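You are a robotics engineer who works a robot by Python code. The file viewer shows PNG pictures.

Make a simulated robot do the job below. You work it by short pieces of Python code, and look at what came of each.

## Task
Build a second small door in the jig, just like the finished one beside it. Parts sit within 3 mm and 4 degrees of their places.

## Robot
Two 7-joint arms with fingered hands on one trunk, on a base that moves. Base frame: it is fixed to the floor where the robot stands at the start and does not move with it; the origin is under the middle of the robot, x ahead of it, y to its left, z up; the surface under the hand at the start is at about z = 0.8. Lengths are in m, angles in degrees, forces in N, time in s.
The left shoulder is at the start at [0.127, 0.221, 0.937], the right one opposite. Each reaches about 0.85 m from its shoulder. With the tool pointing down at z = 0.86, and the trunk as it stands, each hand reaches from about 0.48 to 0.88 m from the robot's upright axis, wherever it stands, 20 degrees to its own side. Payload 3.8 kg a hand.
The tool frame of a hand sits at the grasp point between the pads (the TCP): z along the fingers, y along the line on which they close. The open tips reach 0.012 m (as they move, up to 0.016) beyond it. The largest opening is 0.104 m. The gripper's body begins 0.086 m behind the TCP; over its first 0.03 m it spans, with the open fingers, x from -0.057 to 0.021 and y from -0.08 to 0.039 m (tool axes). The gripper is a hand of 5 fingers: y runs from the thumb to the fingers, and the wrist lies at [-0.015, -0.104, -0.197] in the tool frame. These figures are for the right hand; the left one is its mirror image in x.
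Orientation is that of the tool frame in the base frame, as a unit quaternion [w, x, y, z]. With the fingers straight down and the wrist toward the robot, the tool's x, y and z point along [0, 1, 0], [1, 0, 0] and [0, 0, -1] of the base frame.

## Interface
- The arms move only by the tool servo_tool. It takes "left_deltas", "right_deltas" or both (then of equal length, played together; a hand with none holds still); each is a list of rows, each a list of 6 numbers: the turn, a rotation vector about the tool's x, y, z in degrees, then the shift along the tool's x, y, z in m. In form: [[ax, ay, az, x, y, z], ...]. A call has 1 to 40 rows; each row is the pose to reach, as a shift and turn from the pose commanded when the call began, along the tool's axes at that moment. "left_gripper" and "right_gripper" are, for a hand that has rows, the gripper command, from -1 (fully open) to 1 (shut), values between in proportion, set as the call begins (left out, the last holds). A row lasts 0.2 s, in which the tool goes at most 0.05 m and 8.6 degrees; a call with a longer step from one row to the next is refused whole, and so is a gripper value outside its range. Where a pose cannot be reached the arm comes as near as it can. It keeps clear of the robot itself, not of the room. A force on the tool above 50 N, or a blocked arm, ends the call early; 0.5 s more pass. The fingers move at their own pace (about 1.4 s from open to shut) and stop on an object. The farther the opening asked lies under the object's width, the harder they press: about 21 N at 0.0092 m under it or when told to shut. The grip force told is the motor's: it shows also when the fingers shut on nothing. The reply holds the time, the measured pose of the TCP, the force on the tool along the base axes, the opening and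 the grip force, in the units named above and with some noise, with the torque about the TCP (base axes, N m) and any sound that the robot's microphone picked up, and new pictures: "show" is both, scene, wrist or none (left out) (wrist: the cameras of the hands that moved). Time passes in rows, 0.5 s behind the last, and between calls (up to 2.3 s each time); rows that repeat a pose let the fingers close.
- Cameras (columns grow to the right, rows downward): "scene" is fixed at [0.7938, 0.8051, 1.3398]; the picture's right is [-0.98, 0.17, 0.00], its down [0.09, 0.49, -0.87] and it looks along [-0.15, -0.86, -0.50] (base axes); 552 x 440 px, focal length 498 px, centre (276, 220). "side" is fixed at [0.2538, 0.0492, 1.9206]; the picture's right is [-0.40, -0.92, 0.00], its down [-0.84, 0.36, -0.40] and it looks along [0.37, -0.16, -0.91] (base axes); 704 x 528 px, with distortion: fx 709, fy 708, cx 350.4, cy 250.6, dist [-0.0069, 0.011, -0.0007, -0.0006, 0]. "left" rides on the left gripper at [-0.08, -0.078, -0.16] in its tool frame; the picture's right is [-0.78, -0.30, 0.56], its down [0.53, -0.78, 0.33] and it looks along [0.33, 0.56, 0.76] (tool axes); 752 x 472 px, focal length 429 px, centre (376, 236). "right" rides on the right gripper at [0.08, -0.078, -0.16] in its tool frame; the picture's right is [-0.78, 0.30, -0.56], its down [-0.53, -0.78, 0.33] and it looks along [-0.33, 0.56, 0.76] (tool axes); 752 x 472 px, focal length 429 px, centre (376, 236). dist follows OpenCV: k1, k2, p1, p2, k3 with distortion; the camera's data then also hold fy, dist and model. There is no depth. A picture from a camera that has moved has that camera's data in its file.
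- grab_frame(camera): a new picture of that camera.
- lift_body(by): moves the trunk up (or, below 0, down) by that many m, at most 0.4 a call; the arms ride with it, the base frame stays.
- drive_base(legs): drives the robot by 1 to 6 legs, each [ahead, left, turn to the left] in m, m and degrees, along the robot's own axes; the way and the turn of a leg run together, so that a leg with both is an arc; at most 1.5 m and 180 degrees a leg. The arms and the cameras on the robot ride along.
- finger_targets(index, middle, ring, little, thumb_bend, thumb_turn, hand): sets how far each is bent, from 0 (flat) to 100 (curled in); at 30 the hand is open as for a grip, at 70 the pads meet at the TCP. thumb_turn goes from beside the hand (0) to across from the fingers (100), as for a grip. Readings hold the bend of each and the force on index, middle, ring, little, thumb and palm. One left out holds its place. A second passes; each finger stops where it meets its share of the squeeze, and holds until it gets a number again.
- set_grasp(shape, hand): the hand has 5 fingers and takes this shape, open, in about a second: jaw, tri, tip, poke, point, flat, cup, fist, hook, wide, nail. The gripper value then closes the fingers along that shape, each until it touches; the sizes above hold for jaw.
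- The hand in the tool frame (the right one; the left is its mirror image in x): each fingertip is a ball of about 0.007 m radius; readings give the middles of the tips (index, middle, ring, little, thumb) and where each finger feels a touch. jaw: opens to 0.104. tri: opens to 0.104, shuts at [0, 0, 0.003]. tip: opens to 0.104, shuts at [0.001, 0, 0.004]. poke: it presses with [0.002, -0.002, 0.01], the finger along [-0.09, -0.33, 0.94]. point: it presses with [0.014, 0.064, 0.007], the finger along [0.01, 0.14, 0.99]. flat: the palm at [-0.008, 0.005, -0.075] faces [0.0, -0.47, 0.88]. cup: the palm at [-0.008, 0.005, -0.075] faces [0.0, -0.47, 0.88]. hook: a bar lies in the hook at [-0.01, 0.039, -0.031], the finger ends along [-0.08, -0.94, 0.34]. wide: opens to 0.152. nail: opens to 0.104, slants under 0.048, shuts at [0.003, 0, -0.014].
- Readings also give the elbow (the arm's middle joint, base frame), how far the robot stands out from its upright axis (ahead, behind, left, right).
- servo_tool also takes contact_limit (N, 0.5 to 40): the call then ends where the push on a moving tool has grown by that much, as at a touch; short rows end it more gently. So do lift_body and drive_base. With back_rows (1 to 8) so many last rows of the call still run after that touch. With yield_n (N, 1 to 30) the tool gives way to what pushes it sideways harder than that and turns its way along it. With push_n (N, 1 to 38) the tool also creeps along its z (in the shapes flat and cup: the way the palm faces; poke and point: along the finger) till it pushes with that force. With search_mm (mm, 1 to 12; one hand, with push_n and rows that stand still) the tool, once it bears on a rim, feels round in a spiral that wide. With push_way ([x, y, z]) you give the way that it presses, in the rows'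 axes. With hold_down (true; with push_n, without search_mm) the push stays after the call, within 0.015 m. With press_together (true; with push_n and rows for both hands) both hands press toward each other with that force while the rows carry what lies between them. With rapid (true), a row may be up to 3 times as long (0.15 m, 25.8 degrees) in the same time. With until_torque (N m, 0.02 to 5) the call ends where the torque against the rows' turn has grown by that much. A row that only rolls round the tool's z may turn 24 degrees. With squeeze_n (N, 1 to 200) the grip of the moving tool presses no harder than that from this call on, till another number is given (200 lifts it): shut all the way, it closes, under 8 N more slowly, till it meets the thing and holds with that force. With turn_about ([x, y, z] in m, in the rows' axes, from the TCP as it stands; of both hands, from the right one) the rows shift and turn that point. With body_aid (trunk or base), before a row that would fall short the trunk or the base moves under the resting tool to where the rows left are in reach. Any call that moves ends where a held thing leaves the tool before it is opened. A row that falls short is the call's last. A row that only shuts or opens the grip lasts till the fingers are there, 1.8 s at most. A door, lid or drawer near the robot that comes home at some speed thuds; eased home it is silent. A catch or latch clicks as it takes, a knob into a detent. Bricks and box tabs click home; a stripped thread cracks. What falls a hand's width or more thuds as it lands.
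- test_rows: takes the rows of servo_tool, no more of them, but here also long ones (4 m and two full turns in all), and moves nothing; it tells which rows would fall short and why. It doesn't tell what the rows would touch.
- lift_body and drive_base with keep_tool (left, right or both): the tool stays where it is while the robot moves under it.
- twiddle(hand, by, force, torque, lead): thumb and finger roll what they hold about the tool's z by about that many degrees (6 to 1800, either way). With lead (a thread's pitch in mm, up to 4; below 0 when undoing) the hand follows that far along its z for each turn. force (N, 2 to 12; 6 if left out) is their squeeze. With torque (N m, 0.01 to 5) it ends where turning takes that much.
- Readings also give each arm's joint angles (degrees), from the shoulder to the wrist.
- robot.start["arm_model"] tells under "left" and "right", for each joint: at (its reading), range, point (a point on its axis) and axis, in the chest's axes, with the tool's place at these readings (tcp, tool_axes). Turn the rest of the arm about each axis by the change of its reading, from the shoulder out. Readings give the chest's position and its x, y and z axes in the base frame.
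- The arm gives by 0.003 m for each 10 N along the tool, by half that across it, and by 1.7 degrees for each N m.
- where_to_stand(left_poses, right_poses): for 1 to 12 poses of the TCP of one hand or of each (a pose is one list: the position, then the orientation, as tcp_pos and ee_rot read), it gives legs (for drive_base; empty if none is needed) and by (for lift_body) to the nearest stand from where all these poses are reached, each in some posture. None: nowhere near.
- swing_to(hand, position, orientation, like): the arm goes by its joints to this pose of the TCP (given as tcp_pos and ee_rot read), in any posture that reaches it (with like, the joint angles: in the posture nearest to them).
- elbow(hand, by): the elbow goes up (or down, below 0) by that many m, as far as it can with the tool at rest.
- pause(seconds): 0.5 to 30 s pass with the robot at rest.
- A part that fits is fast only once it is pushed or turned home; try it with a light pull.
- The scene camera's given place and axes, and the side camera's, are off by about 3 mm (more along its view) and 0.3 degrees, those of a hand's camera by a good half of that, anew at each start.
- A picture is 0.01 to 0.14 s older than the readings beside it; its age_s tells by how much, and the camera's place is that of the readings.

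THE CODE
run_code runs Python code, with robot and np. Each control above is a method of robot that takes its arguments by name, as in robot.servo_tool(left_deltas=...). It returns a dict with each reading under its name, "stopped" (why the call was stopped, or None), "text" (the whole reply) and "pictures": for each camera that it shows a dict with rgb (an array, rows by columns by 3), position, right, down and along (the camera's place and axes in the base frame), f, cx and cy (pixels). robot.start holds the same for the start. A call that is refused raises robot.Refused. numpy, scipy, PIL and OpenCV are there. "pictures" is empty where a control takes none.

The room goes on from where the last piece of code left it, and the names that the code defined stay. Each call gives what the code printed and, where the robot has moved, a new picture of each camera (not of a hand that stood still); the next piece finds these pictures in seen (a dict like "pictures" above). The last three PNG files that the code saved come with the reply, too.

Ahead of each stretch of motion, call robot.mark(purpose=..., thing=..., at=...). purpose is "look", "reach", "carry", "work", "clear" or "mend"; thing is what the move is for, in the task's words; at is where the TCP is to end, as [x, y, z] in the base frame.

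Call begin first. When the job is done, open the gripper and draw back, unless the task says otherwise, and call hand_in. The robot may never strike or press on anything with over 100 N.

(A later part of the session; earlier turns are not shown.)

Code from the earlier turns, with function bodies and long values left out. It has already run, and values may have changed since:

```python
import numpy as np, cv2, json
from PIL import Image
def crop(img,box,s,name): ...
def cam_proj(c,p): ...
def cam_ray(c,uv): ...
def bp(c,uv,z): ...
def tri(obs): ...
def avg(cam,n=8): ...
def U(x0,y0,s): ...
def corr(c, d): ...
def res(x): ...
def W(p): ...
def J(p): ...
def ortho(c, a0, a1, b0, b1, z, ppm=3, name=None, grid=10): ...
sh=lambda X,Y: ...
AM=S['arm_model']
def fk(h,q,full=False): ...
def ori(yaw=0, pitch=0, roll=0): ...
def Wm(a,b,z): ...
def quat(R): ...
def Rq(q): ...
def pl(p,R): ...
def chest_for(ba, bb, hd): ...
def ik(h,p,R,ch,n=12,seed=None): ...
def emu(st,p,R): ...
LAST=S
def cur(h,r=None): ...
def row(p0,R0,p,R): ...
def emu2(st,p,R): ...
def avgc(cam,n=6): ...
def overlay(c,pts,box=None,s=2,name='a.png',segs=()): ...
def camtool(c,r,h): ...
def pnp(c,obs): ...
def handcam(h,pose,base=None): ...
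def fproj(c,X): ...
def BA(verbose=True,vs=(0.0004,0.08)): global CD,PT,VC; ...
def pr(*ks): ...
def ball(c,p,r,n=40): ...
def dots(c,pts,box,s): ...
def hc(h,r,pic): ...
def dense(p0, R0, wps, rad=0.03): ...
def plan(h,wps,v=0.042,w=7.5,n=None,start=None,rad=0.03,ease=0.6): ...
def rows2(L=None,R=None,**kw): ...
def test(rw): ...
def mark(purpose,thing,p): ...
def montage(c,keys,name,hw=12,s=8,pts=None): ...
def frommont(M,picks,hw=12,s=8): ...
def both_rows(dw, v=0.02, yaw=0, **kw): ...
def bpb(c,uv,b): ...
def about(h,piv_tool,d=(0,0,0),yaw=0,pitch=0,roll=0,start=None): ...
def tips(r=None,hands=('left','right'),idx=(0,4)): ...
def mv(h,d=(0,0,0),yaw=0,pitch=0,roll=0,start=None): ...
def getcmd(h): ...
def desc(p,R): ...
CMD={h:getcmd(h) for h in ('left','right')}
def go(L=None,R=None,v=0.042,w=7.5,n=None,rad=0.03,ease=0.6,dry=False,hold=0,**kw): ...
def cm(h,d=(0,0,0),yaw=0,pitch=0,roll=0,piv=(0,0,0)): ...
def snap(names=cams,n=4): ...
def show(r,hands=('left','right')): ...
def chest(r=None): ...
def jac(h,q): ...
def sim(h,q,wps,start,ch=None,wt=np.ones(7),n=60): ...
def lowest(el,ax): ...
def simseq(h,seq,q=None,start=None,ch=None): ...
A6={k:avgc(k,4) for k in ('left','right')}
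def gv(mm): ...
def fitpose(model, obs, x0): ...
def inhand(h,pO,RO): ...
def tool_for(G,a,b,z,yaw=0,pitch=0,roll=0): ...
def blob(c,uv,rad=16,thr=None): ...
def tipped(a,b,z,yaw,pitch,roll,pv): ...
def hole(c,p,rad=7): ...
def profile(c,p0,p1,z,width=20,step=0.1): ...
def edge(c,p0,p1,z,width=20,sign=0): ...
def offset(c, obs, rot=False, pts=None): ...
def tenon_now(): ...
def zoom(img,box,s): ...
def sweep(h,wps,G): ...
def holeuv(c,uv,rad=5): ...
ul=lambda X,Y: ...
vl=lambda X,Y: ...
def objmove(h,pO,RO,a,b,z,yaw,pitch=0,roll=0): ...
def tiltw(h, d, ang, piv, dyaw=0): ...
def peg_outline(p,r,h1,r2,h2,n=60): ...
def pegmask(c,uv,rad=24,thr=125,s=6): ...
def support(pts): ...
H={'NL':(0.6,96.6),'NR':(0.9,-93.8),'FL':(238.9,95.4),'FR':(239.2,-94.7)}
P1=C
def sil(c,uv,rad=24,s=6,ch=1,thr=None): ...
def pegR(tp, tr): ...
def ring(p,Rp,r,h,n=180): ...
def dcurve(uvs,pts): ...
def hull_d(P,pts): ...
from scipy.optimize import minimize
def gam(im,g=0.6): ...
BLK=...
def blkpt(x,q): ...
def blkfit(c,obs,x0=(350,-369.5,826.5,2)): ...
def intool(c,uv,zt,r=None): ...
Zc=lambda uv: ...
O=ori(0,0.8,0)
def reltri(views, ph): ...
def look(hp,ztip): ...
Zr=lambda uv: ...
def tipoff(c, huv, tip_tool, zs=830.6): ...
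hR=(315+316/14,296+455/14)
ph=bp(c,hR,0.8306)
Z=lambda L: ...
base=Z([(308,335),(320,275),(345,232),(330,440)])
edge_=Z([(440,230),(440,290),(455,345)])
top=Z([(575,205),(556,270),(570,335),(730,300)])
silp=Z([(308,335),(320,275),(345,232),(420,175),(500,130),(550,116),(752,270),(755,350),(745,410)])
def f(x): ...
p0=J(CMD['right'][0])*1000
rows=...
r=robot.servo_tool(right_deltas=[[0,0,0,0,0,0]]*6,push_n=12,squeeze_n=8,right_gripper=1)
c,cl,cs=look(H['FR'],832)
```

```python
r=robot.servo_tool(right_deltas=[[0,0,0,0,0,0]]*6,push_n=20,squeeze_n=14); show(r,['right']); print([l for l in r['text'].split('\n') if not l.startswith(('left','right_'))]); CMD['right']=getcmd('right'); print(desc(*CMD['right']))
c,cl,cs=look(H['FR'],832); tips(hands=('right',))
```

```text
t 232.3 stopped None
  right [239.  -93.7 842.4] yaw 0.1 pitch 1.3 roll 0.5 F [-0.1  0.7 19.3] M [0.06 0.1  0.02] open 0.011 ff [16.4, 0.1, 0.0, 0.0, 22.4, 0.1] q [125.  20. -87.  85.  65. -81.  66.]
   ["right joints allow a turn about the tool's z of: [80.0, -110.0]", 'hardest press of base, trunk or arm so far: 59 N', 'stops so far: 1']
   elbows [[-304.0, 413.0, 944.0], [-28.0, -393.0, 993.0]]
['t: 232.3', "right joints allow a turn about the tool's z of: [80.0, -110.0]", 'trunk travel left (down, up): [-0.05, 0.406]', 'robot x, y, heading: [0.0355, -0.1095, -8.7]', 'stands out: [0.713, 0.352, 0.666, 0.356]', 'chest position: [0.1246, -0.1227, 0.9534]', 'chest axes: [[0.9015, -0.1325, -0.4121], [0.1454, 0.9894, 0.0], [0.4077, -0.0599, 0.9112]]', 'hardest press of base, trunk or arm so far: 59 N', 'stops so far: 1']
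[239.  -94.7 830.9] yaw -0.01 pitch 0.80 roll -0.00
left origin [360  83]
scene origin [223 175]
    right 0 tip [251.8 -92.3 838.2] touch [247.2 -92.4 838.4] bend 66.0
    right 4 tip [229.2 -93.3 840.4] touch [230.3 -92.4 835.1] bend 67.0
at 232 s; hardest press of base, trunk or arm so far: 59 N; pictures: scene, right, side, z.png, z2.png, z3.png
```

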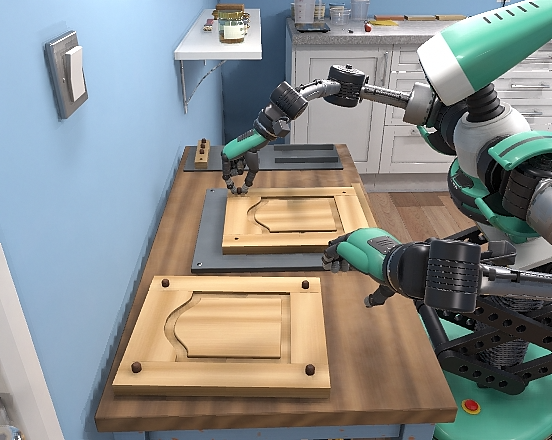

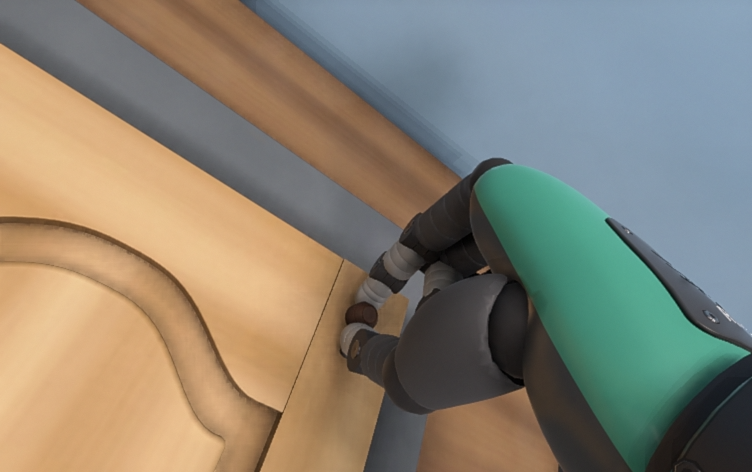

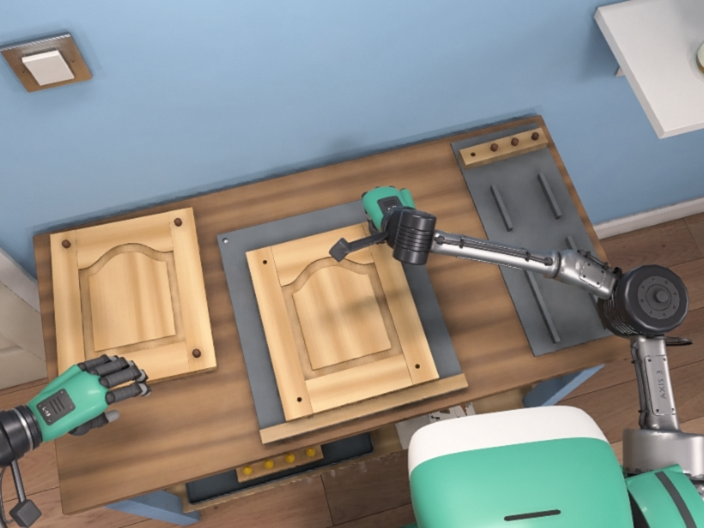

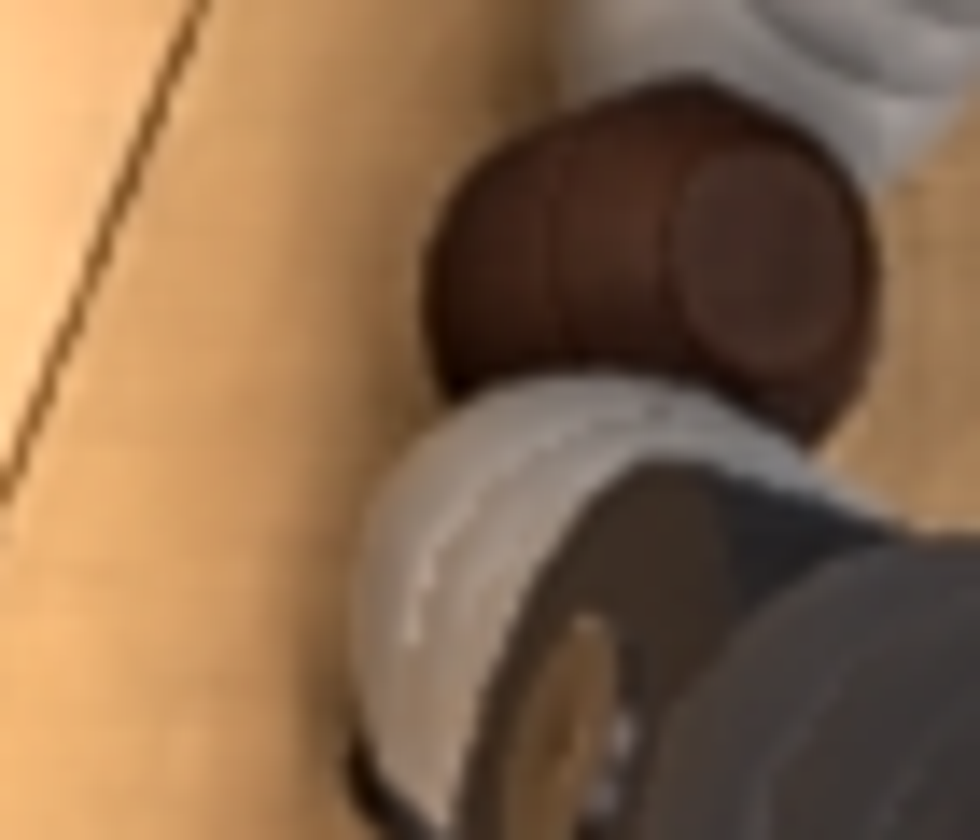

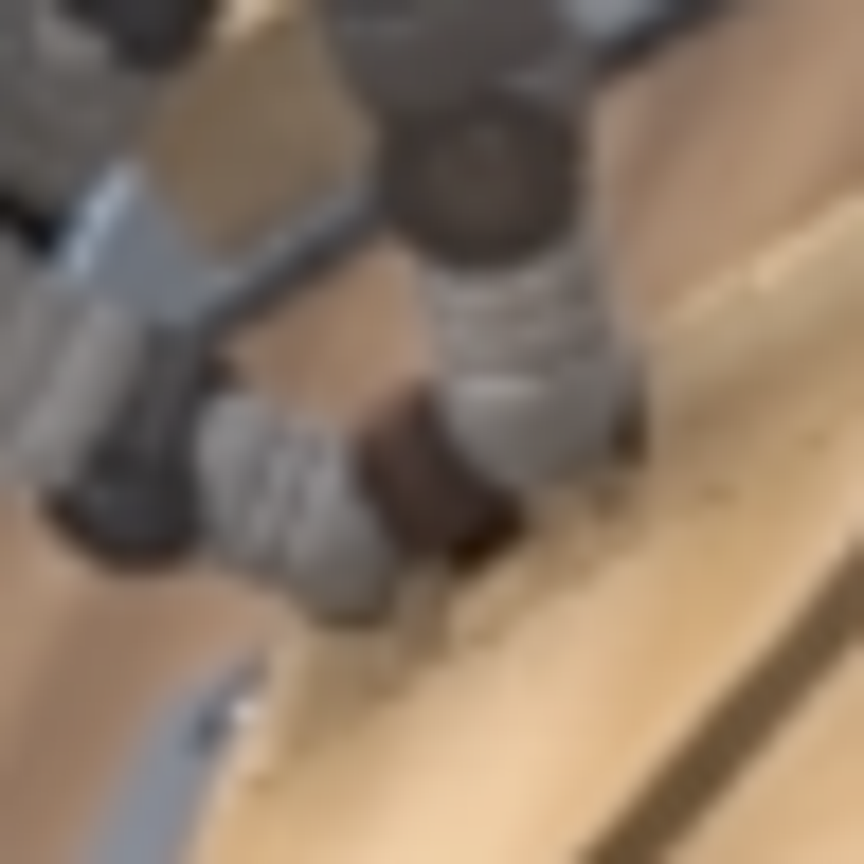

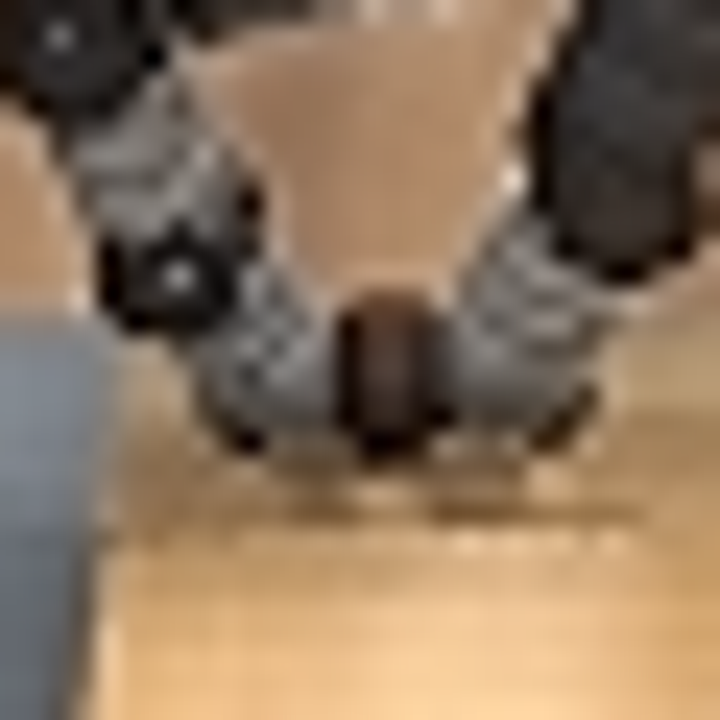

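```python
p0=J(CMD['right'][0])*1000
Rw=[(Wm(p0[0],p0[1],862),O,0.012),(Wm(325,-300,880),O,0.04),(Wm(347.2,-349.7,857),O)]
mark('reach','second peg',Rw[-1][0])
r=go(R=Rw,v=0.04,right_gripper=gv(18))
tips(hands=('right',))
def lookpeg():
    c=hc('right',LAST,avgc('right',10))
    crop(gam(c['rgb'],0.75),(225,215,415,375),5,'z.png'); crop(gam(c['rgb'],0.75),(410,360,522,472),8,'z2.png'); return c
c=lookpeg()
```

```text
t 234.9 stopped None
  right [ 348.1 -351.6  856.8] yaw 0.1 pitch 0.8 roll 0.1 F [0.1 0.1 0.6] M [0.01 0.04 0.  ] open 0.0204 ff [0.1, 0.0, 0.1, 0.0, 0.0, 0.0] q [123.  37. -83.  62.  74. -70.  26.]
   ["right joints allow a turn about the tool's z of: [70.0, -50.0]", 'hardest press of base, trunk or arm so far: 59 N', 'stops so far: 1']
   elbows [[-305.0, 416.0, 942.0], [-61.0, -476.0, 980.0]]
    right 0 tip [ 363.7 -351.7  853.4] touch None bend 62.0
    right 4 tip [ 330.  -351.3  854.6] touch None bend 62.0
at 235 s; hardest press of base, trunk or arm so far: 59 N; pictures: scene, right, side, z.png, z2.png
```

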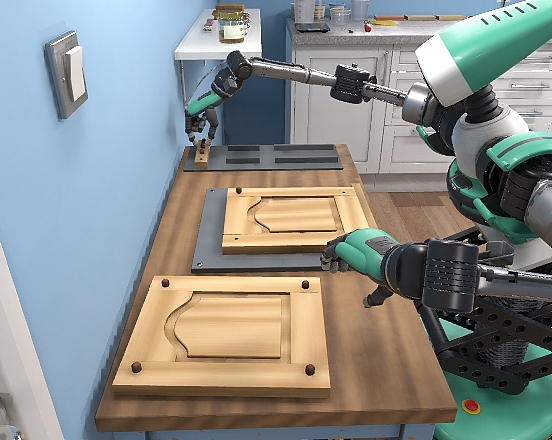

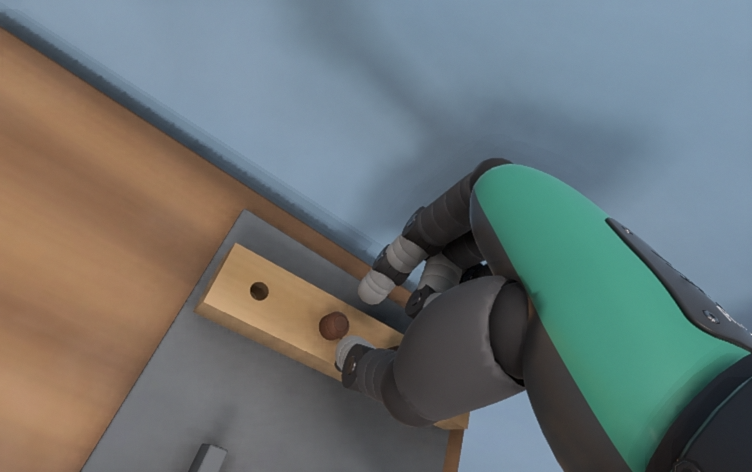

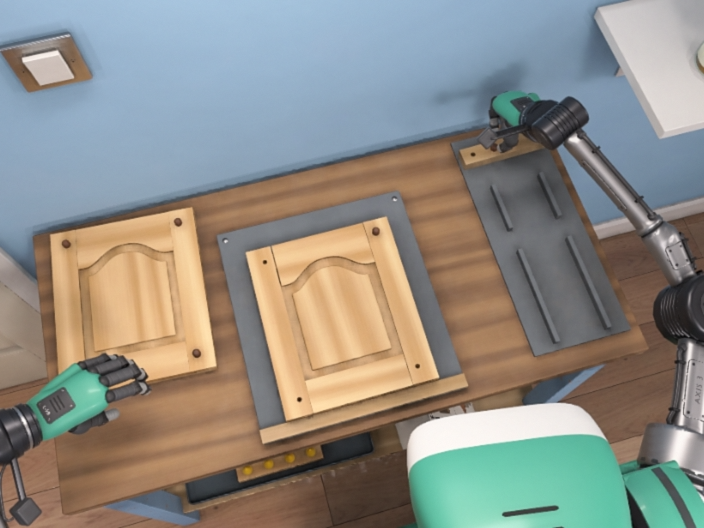

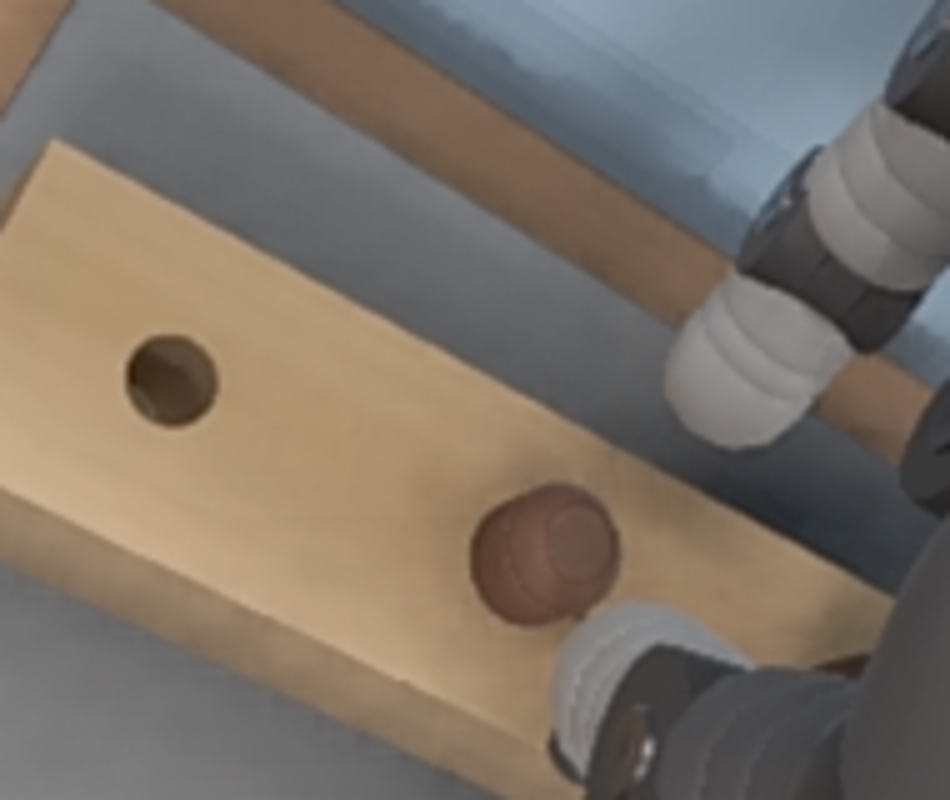

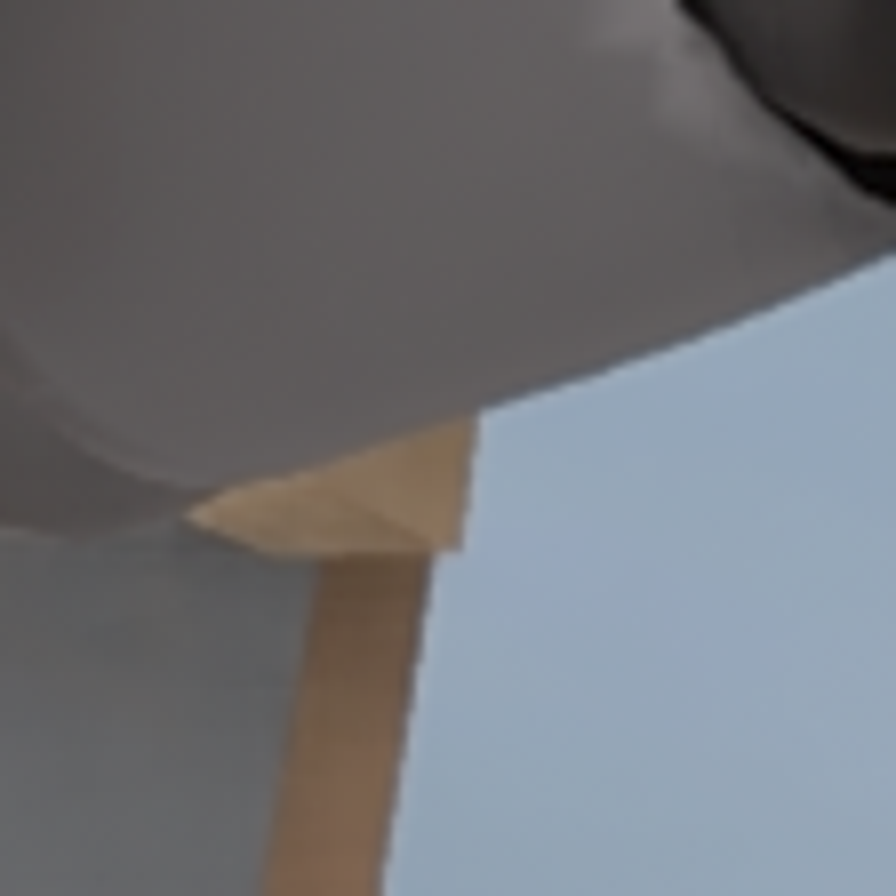

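```python
BLK.update({'h1':(0,60,0),'h2':(0,20,0),'h3':(0,-20,0),'h4':(0,-60,0)})
Z1=lambda x,y:(225+x/5,215+y/5); Z2=lambda x,y:(410+x/8,360+y/8)
xb=blkfit(c,{'FL':Z1(53,137),'h1':Z1(172,381),'t2':Z1(579,541),'NR':Z2(461,553)})
p,R=cur('right'); pt=bp(c,Z1(579,541),(xb[2]+10.8)/1000); print('peg top',np.round(J(pt)*1000,1),'tool',np.round(R.T@(pt-p)*1000,1))
S1=snap(('side','scene'),12)
a=ortho(S1['side'],-50,290,-150,150,0.8306,3,grid=0); b=ortho(P1['side'],-50,290,-150,150,0.8306,3,grid=0)
Image.fromarray(np.hstack([b,a])).save('z.png')
for k,(a_,b_) in H.items(): print(k,np.round(hole(S1['side'],Wm(a_,b_,830.0),rad=5)[0],1),np.round(hole(P1['side'],Wm(a_,b_,830.0),rad=5)[0],1))
```

```text
block [ 348.6  -370.04  826.57    2.26] res [ 0.1  0.  -0.  -0.2 -0.1  0.2  0.1 -0.1] pegs [[346.2, -310.1, 826.6], [347.8, -350.1, 826.6], [349.4, -390.0, 826.6], [351.0, -430.0, 826.6]]
peg top [ 347.9 -350.1  837.4] tool [ 1.5 -0.5 19.4]
NL [ -0.1  96.5 830. ] [ -0.1  96.5 830. ]
NR [  1.6 -94.7 830. ] [  1.4 -94.5 830. ]
FL [238.2  97.  830. ] [238.2  97.1 830. ]
FR [242.5 -96.7 830. ] [239.8 -94.1 830. ]
at 235 s; hardest press of base, trunk or arm so far: 59 N; pictures: z.png
```

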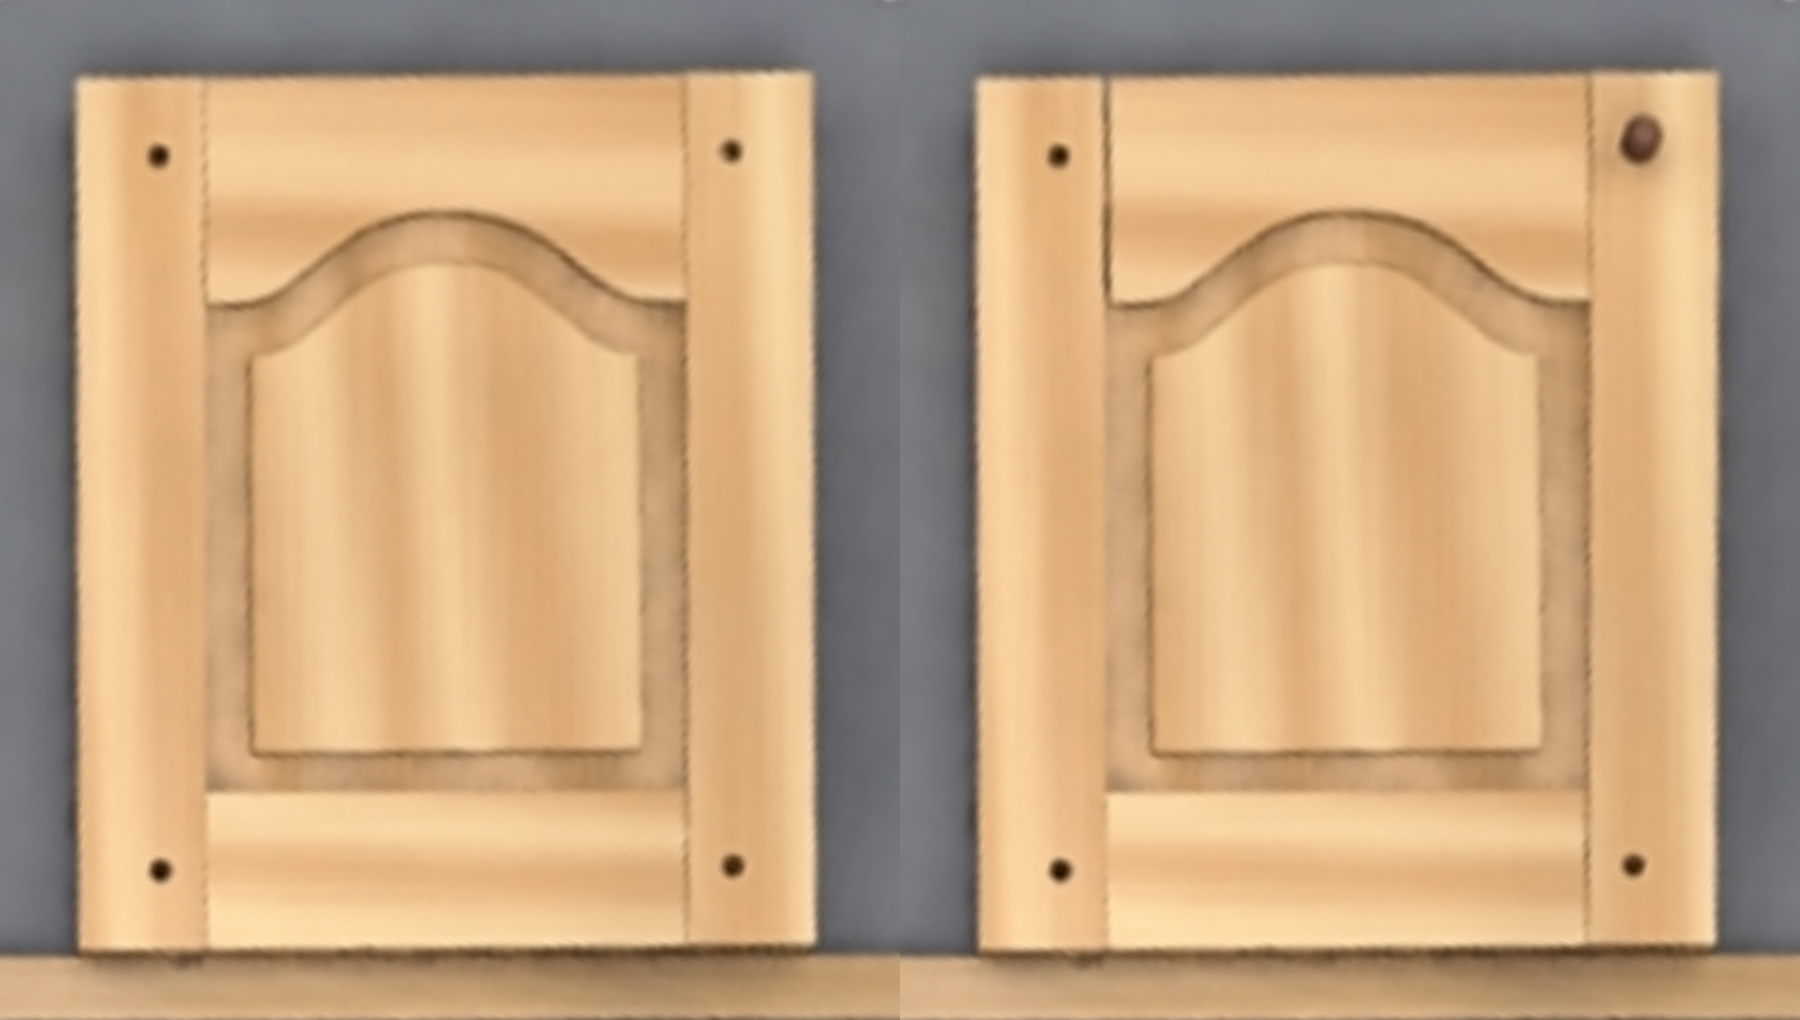

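```python
ca=A6['right']
o1=ortho(ca,235,265,-290,-260,0.8359,25,grid=5); o2=ortho(ca,361,391,-210,-180,0.8193,25,grid=5)
Image.fromarray(np.hstack([o1,o2])).save('z.png')
def gapw(c,a0,a1,b0,z=0.8306):
    im=ortho(c,a0,a1,b0-8,b0+8,z,5,grid=0)[...,0].astype(float).mean(0); bg=np.interp(np.arange(80),[12,68],[im[8:16].mean(),im[64:72].mean()])
    return np.round(((1-im/bg)[20:60]).sum()/5,2)
for nm,cc in (('before',P1['side']),('now',S1['side'])):
    print(nm,'FL',gapw(cc,195,258,81.5),'FR',gapw(cc,195,225,-80),'NL',gapw(cc,-20,20,81),'NR',gapw(cc,-20,20,-79.6))
```

```text
before FL 0.19 FR 0.23 NL 0.13 NR 0.3
now FL 1.03 FR 0.24 NL 0.13 NR 0.42
at 235 s; hardest press of base, trunk or arm so far: 59 N; pictures: z.png
```

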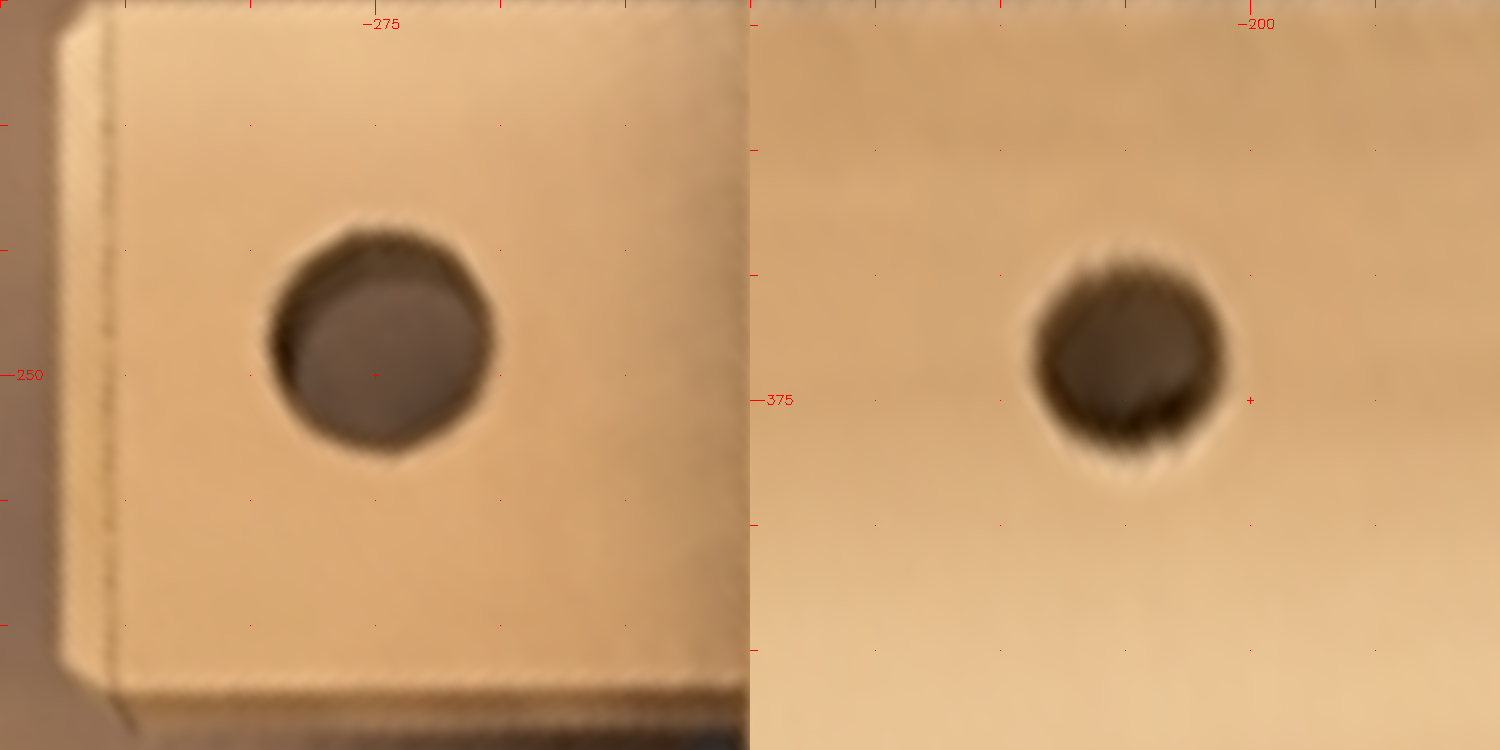

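```python
r=go(R=[(Wm(348.3,-350.4,839.0),O)],n=4)
tips(hands=('right',))
def lookpeg():
    c=hc('right',LAST,avgc('right',10))
    crop(gam(c['rgb'],0.75),(225,215,415,375),5,'z.png'); crop(gam(c['rgb'],0.75),(410,360,522,472),8,'z2.png'); return c
c=lookpeg()
```

```text
t 236.2 stopped None
  right [ 349.2 -351.3  839. ] yaw 0.1 pitch 0.8 roll -0.1 F [0.1 0.4 0. ] M [ 0.   -0.01 -0.01] open 0.0204 ff [0.1, 0.0, 0.0, 0.0, 0.1, 0.0] q [121.  38. -83.  64.  73. -68.  27.]
   ["right joints allow a turn about the tool's z of: [70.0, -50.0]", 'hardest press of base, trunk or arm so far: 59 N', 'stops so far: 1']
   elbows [[-305.0, 416.0, 942.0], [-62.0, -478.0, 966.0]]
    right 0 tip [ 364.8 -351.3  835.6] touch None bend 62.0
    right 4 tip [ 331.1 -350.9  836.8] touch None bend 62.0
at 236 s; hardest press of base, trunk or arm so far: 59 N; pictures: scene, right, side, z.png, z2.png
```

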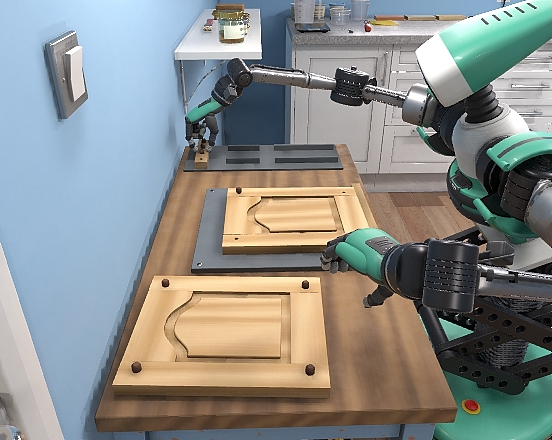

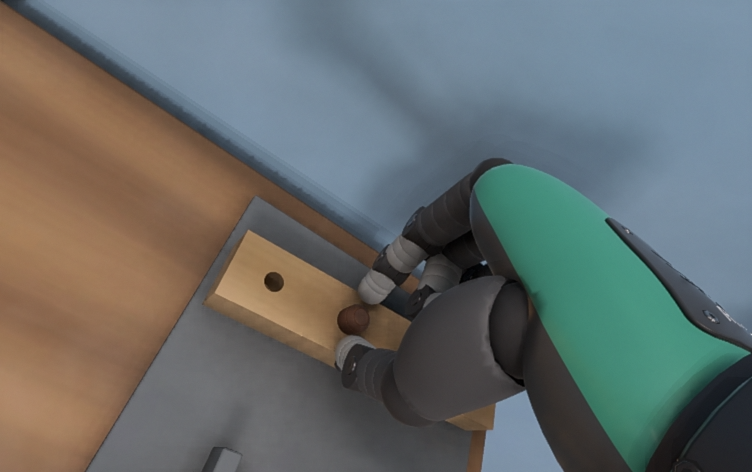

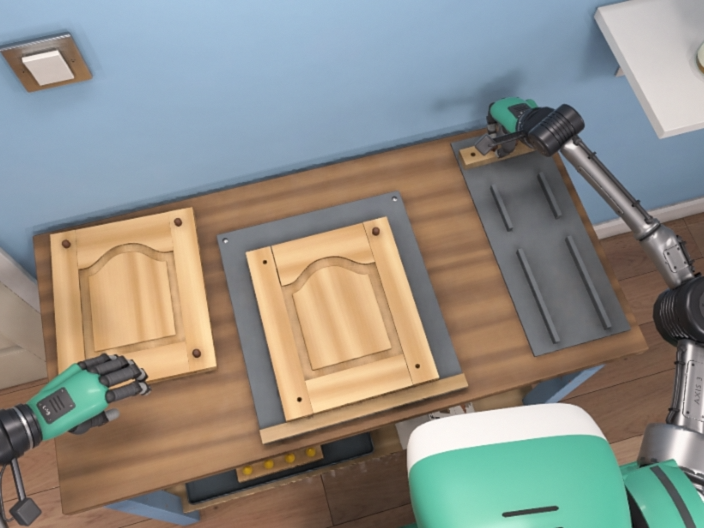

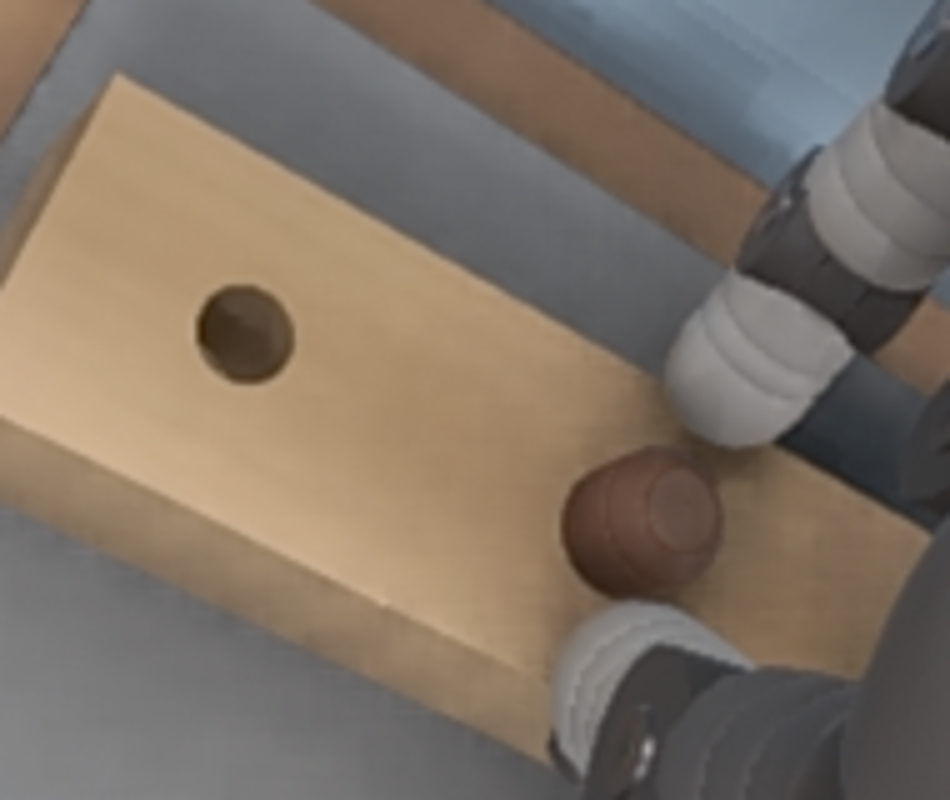

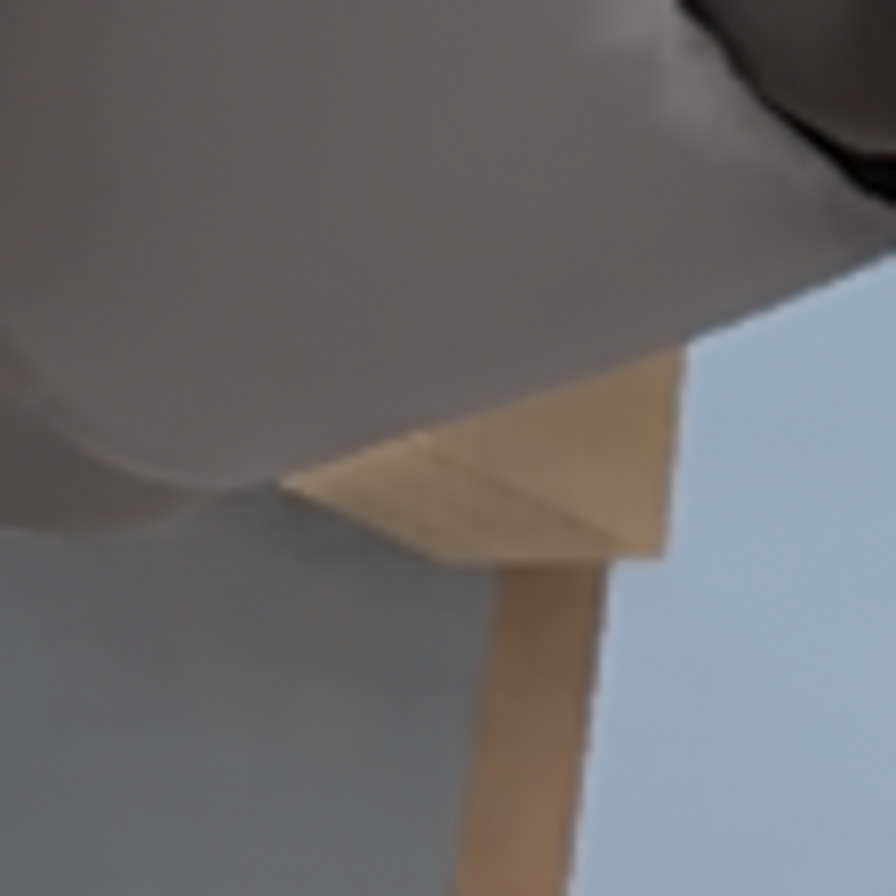

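```python
xb=blkfit(c,{'FL':Z1(118,72),'h1':Z1(245,334),'t2':Z1(679,507),'NR':Z2(664,560)})
p,R=cur('right'); pt=bp(c,Z1(679,507),(xb[2]+10.8)/1000); tl=R.T@(pt-p)*1000; print('peg top',np.round(J(pt)*1000,1),'tool',np.round(tl,1))
assert abs(tl[0]-0.5)<1.2 and abs(tl[1]+0.5)<1.5 and 0.2<tl[2]<2.8
r=robot.servo_tool(right_deltas=[[0,0,0,0,0,0]]*5,right_gripper=gv(10.5),squeeze_n=1.5,push_n=4.5); show(r,['right'])
tips(hands=('right',)); print(r['right_fingertips'],r['right_touch'])
CMD['right']=getcmd('right'); print(desc(*CMD['right']))
c=lookpeg()
```

```text
block [ 348.99 -369.71  827.62    2.34] res [-0.2 -0.1  0.1 -0.1  0.3  0.3 -0.2 -0.1] pegs [[346.5, -309.8, 827.6], [348.2, -349.7, 827.6], [349.8, -389.7, 827.6], [351.4, -429.7, 827.6]]
peg top [ 348.2 -349.5  838.4] tool [ 1.8 -0.9  0.6]
Traceback (most recent call last):
  File "code127", line 3, in <module>
    assert abs(tl[0]-0.5)<1.2 and abs(tl[1]+0.5)<1.5 and 0.2<tl[2]<2.8
           ^^^^^^^^^^^^^^^^^^^^^^^^^^^^^^^^^^^^^^^^^^^^^^^^^^^^^^^^^^^
AssertionError
at 236 s; hardest press of base, trunk or arm so far: 59 N; pictures: none, as the robot has not moved
```

```python
r=robot.servo_tool(right_deltas=[[0,0,0,0.0006,0,0]]*5,right_gripper=gv(10.5),squeeze_n=1.5,push_n=4.5); show(r,['right'])
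tips(hands=('right',)); print(r['right_fingertips'],r['right_touch'])
CMD['right']=getcmd('right'); print(desc(*CMD['right']))
c=lookpeg()
```

```text
t 238.1 stopped None
  right [ 348.7 -350.4  838.7] yaw 0.1 pitch 1.2 roll 0.2 F [ 1.6 -0.1  5.3] M [ 0.05 -0.04  0.  ] open 0.0089 ff [5.6, 0.1, 0.1, 0.0, 0.8, 0.0] q [121.  38. -83.  64.  73. -67.  28.]
   ["right joints allow a turn about the tool's z of: [70.0, -50.0]", 'hardest press of base, trunk or arm so far: 59 N', 'stops so far: 1']
   elbows [[-305.0, 416.0, 942.0], [-62.0, -481.0, 965.0]]
    right 0 tip [ 360.5 -348.9  835. ] touch [ 362.8 -347.8  827.2] bend 65.0
    right 4 tip [ 334.5 -350.7  835.7] touch [ 341.3 -348.3  834.5] bend 66.0
[[0.0015, 0.0117, 0.004], [-0.0085, -0.0042, -0.0501], [-0.025, -0.0072, -0.057], [-0.0371, -0.0069, -0.0632], [-0.0003, -0.0143, 0.0027]] [[0.0025, 0.0138, 0.0118], None, None, None, [0.0021, -0.0075, 0.004]]
[ 348.3 -349.8  834.2] yaw 0.00 pitch 0.79 roll -0.00
at 238 s; hardest press of base, trunk or arm so far: 59 N; pictures: scene, right, side, z.png, z2.png
```

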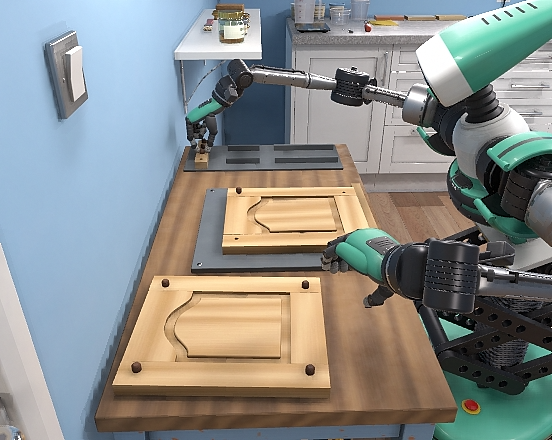

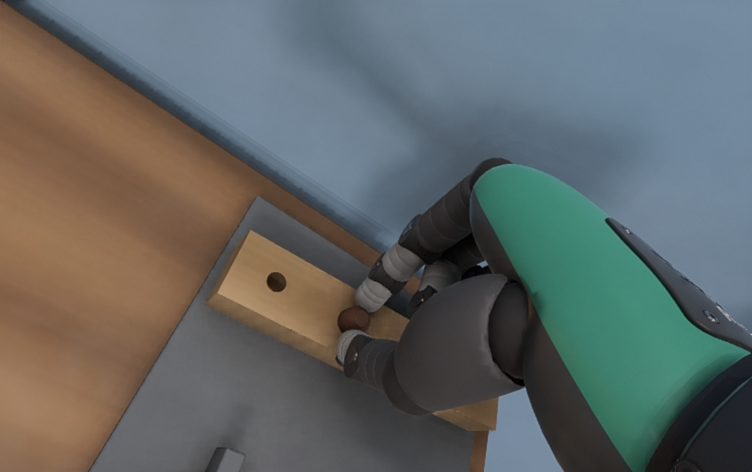

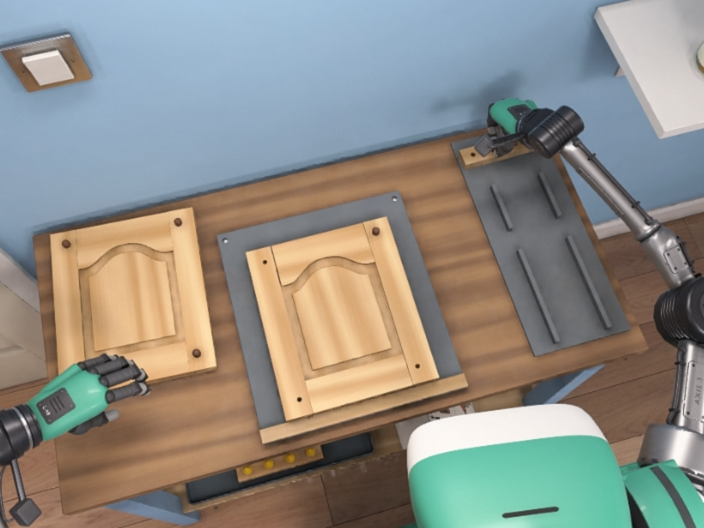

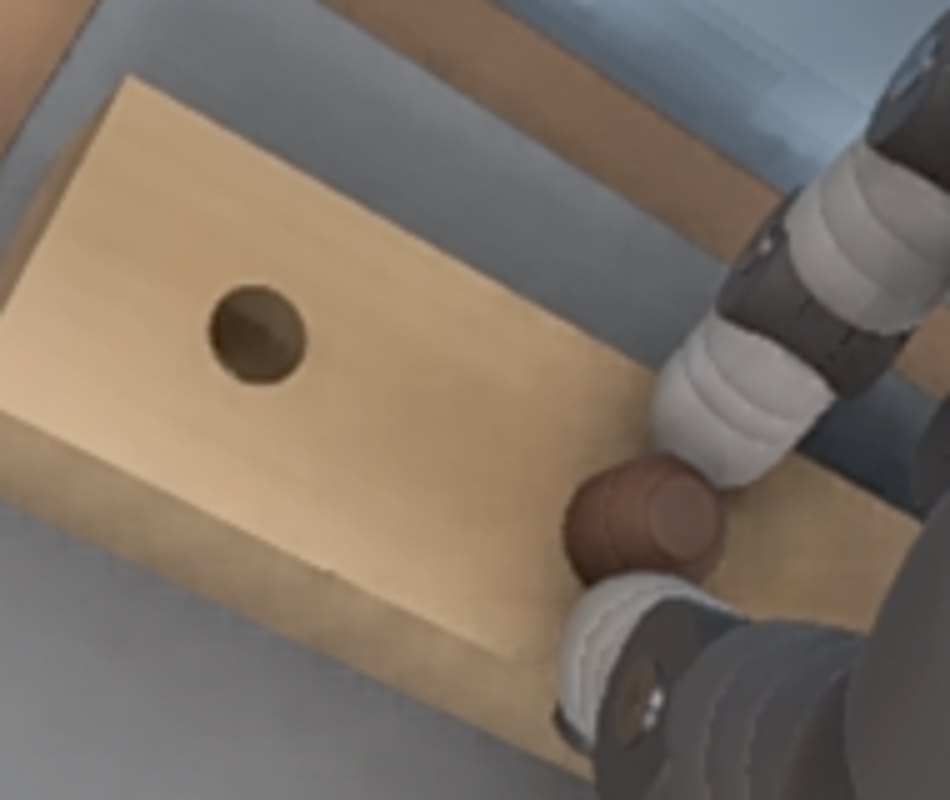

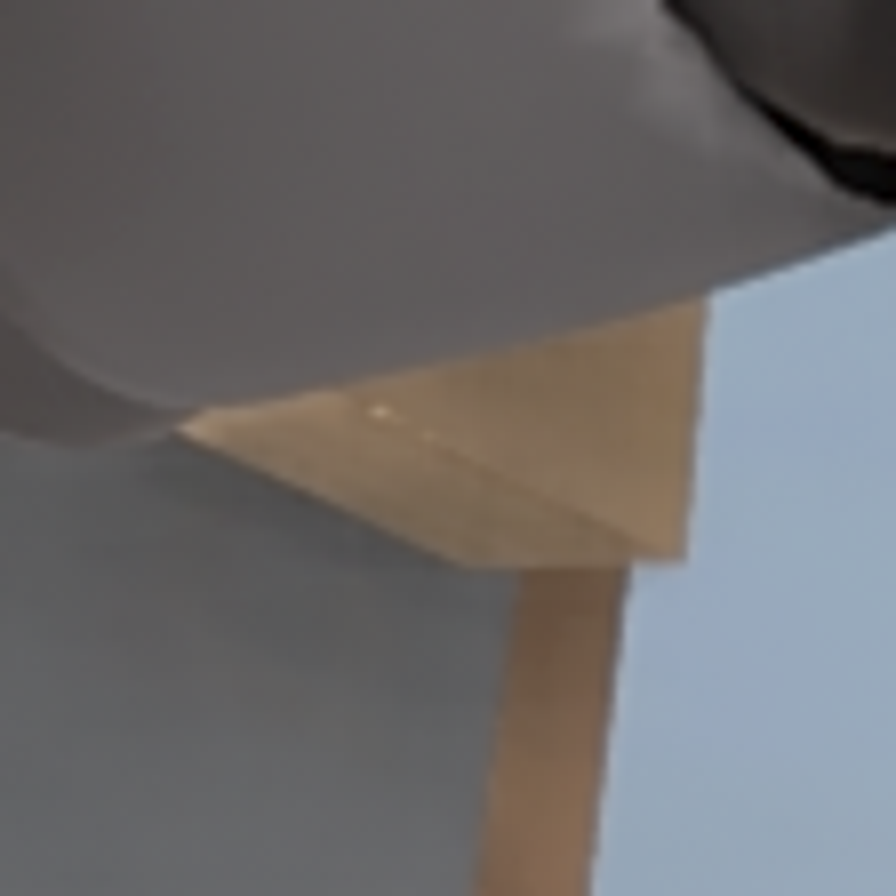

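```python
p0=J(CMD['right'][0])*1000
for yw in (0,-15,15):
    O2=ori(yw,0.8,0)
    Rw=[(Wm(p0[0],p0[1],870),O,0.006),(Wm(30,-118,876),O2,0.03),(Wm(1.5,-94.0,865),O2)]
    print(yw,end=' '); simseq('right',[('NR',Rw),('down',[(Wm(1.5,-94.0,838),O2)])]); go(R=Rw,v=0.04,dry=True)
print(np.array(AM['right']['range']))
```

```text
0 NR       [ 133.   27.  -79.  129.   77. -102.   99.] elbow [ -51. -432. 1027.] lowest 904 at a=-61 b=-478 margin 13 err 0.0
down     [ 130.   27.  -83.  131.   73. -100.  101.] elbow [ -48. -433. 1015.] lowest 946 at a=-48 b=-433 margin 13 err 0.0
every row is in reach [16]
-15 NR       [ 133.   21.  -80.  125.   79. -111.  114.] elbow [ -42. -402. 1031.] lowest 904 at a=-61 b=-478 margin 4 err 0.0
down     [ 131.   21.  -83.  127.   76. -110.  116.] elbow [ -38. -403. 1019.] lowest 950 at a=-38 b=-403 margin 4 err 0.0
every row is in reach [16]
15 NR       [131.  33. -78. 132.  77. -92.  84.] elbow [ -62. -461. 1017.] lowest 904 at a=-61 b=-478 margin 12 err 0.0
down     [129.  34. -82. 134.  72. -90.  85.] elbow [ -59. -462. 1006.] lowest 936 at a=-59 b=-462 margin 10 err 0.0
every row is in reach [16]
[[ -66.  170.]
 [ -23.  147.]
 [-147.  147.]
 [   2.  144.]
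 [-164.  164.]
 [-115.  115.]
 [-172.  172.]]
at 238 s; hardest press of base, trunk or arm so far: 59 N; pictures: scene, side
```

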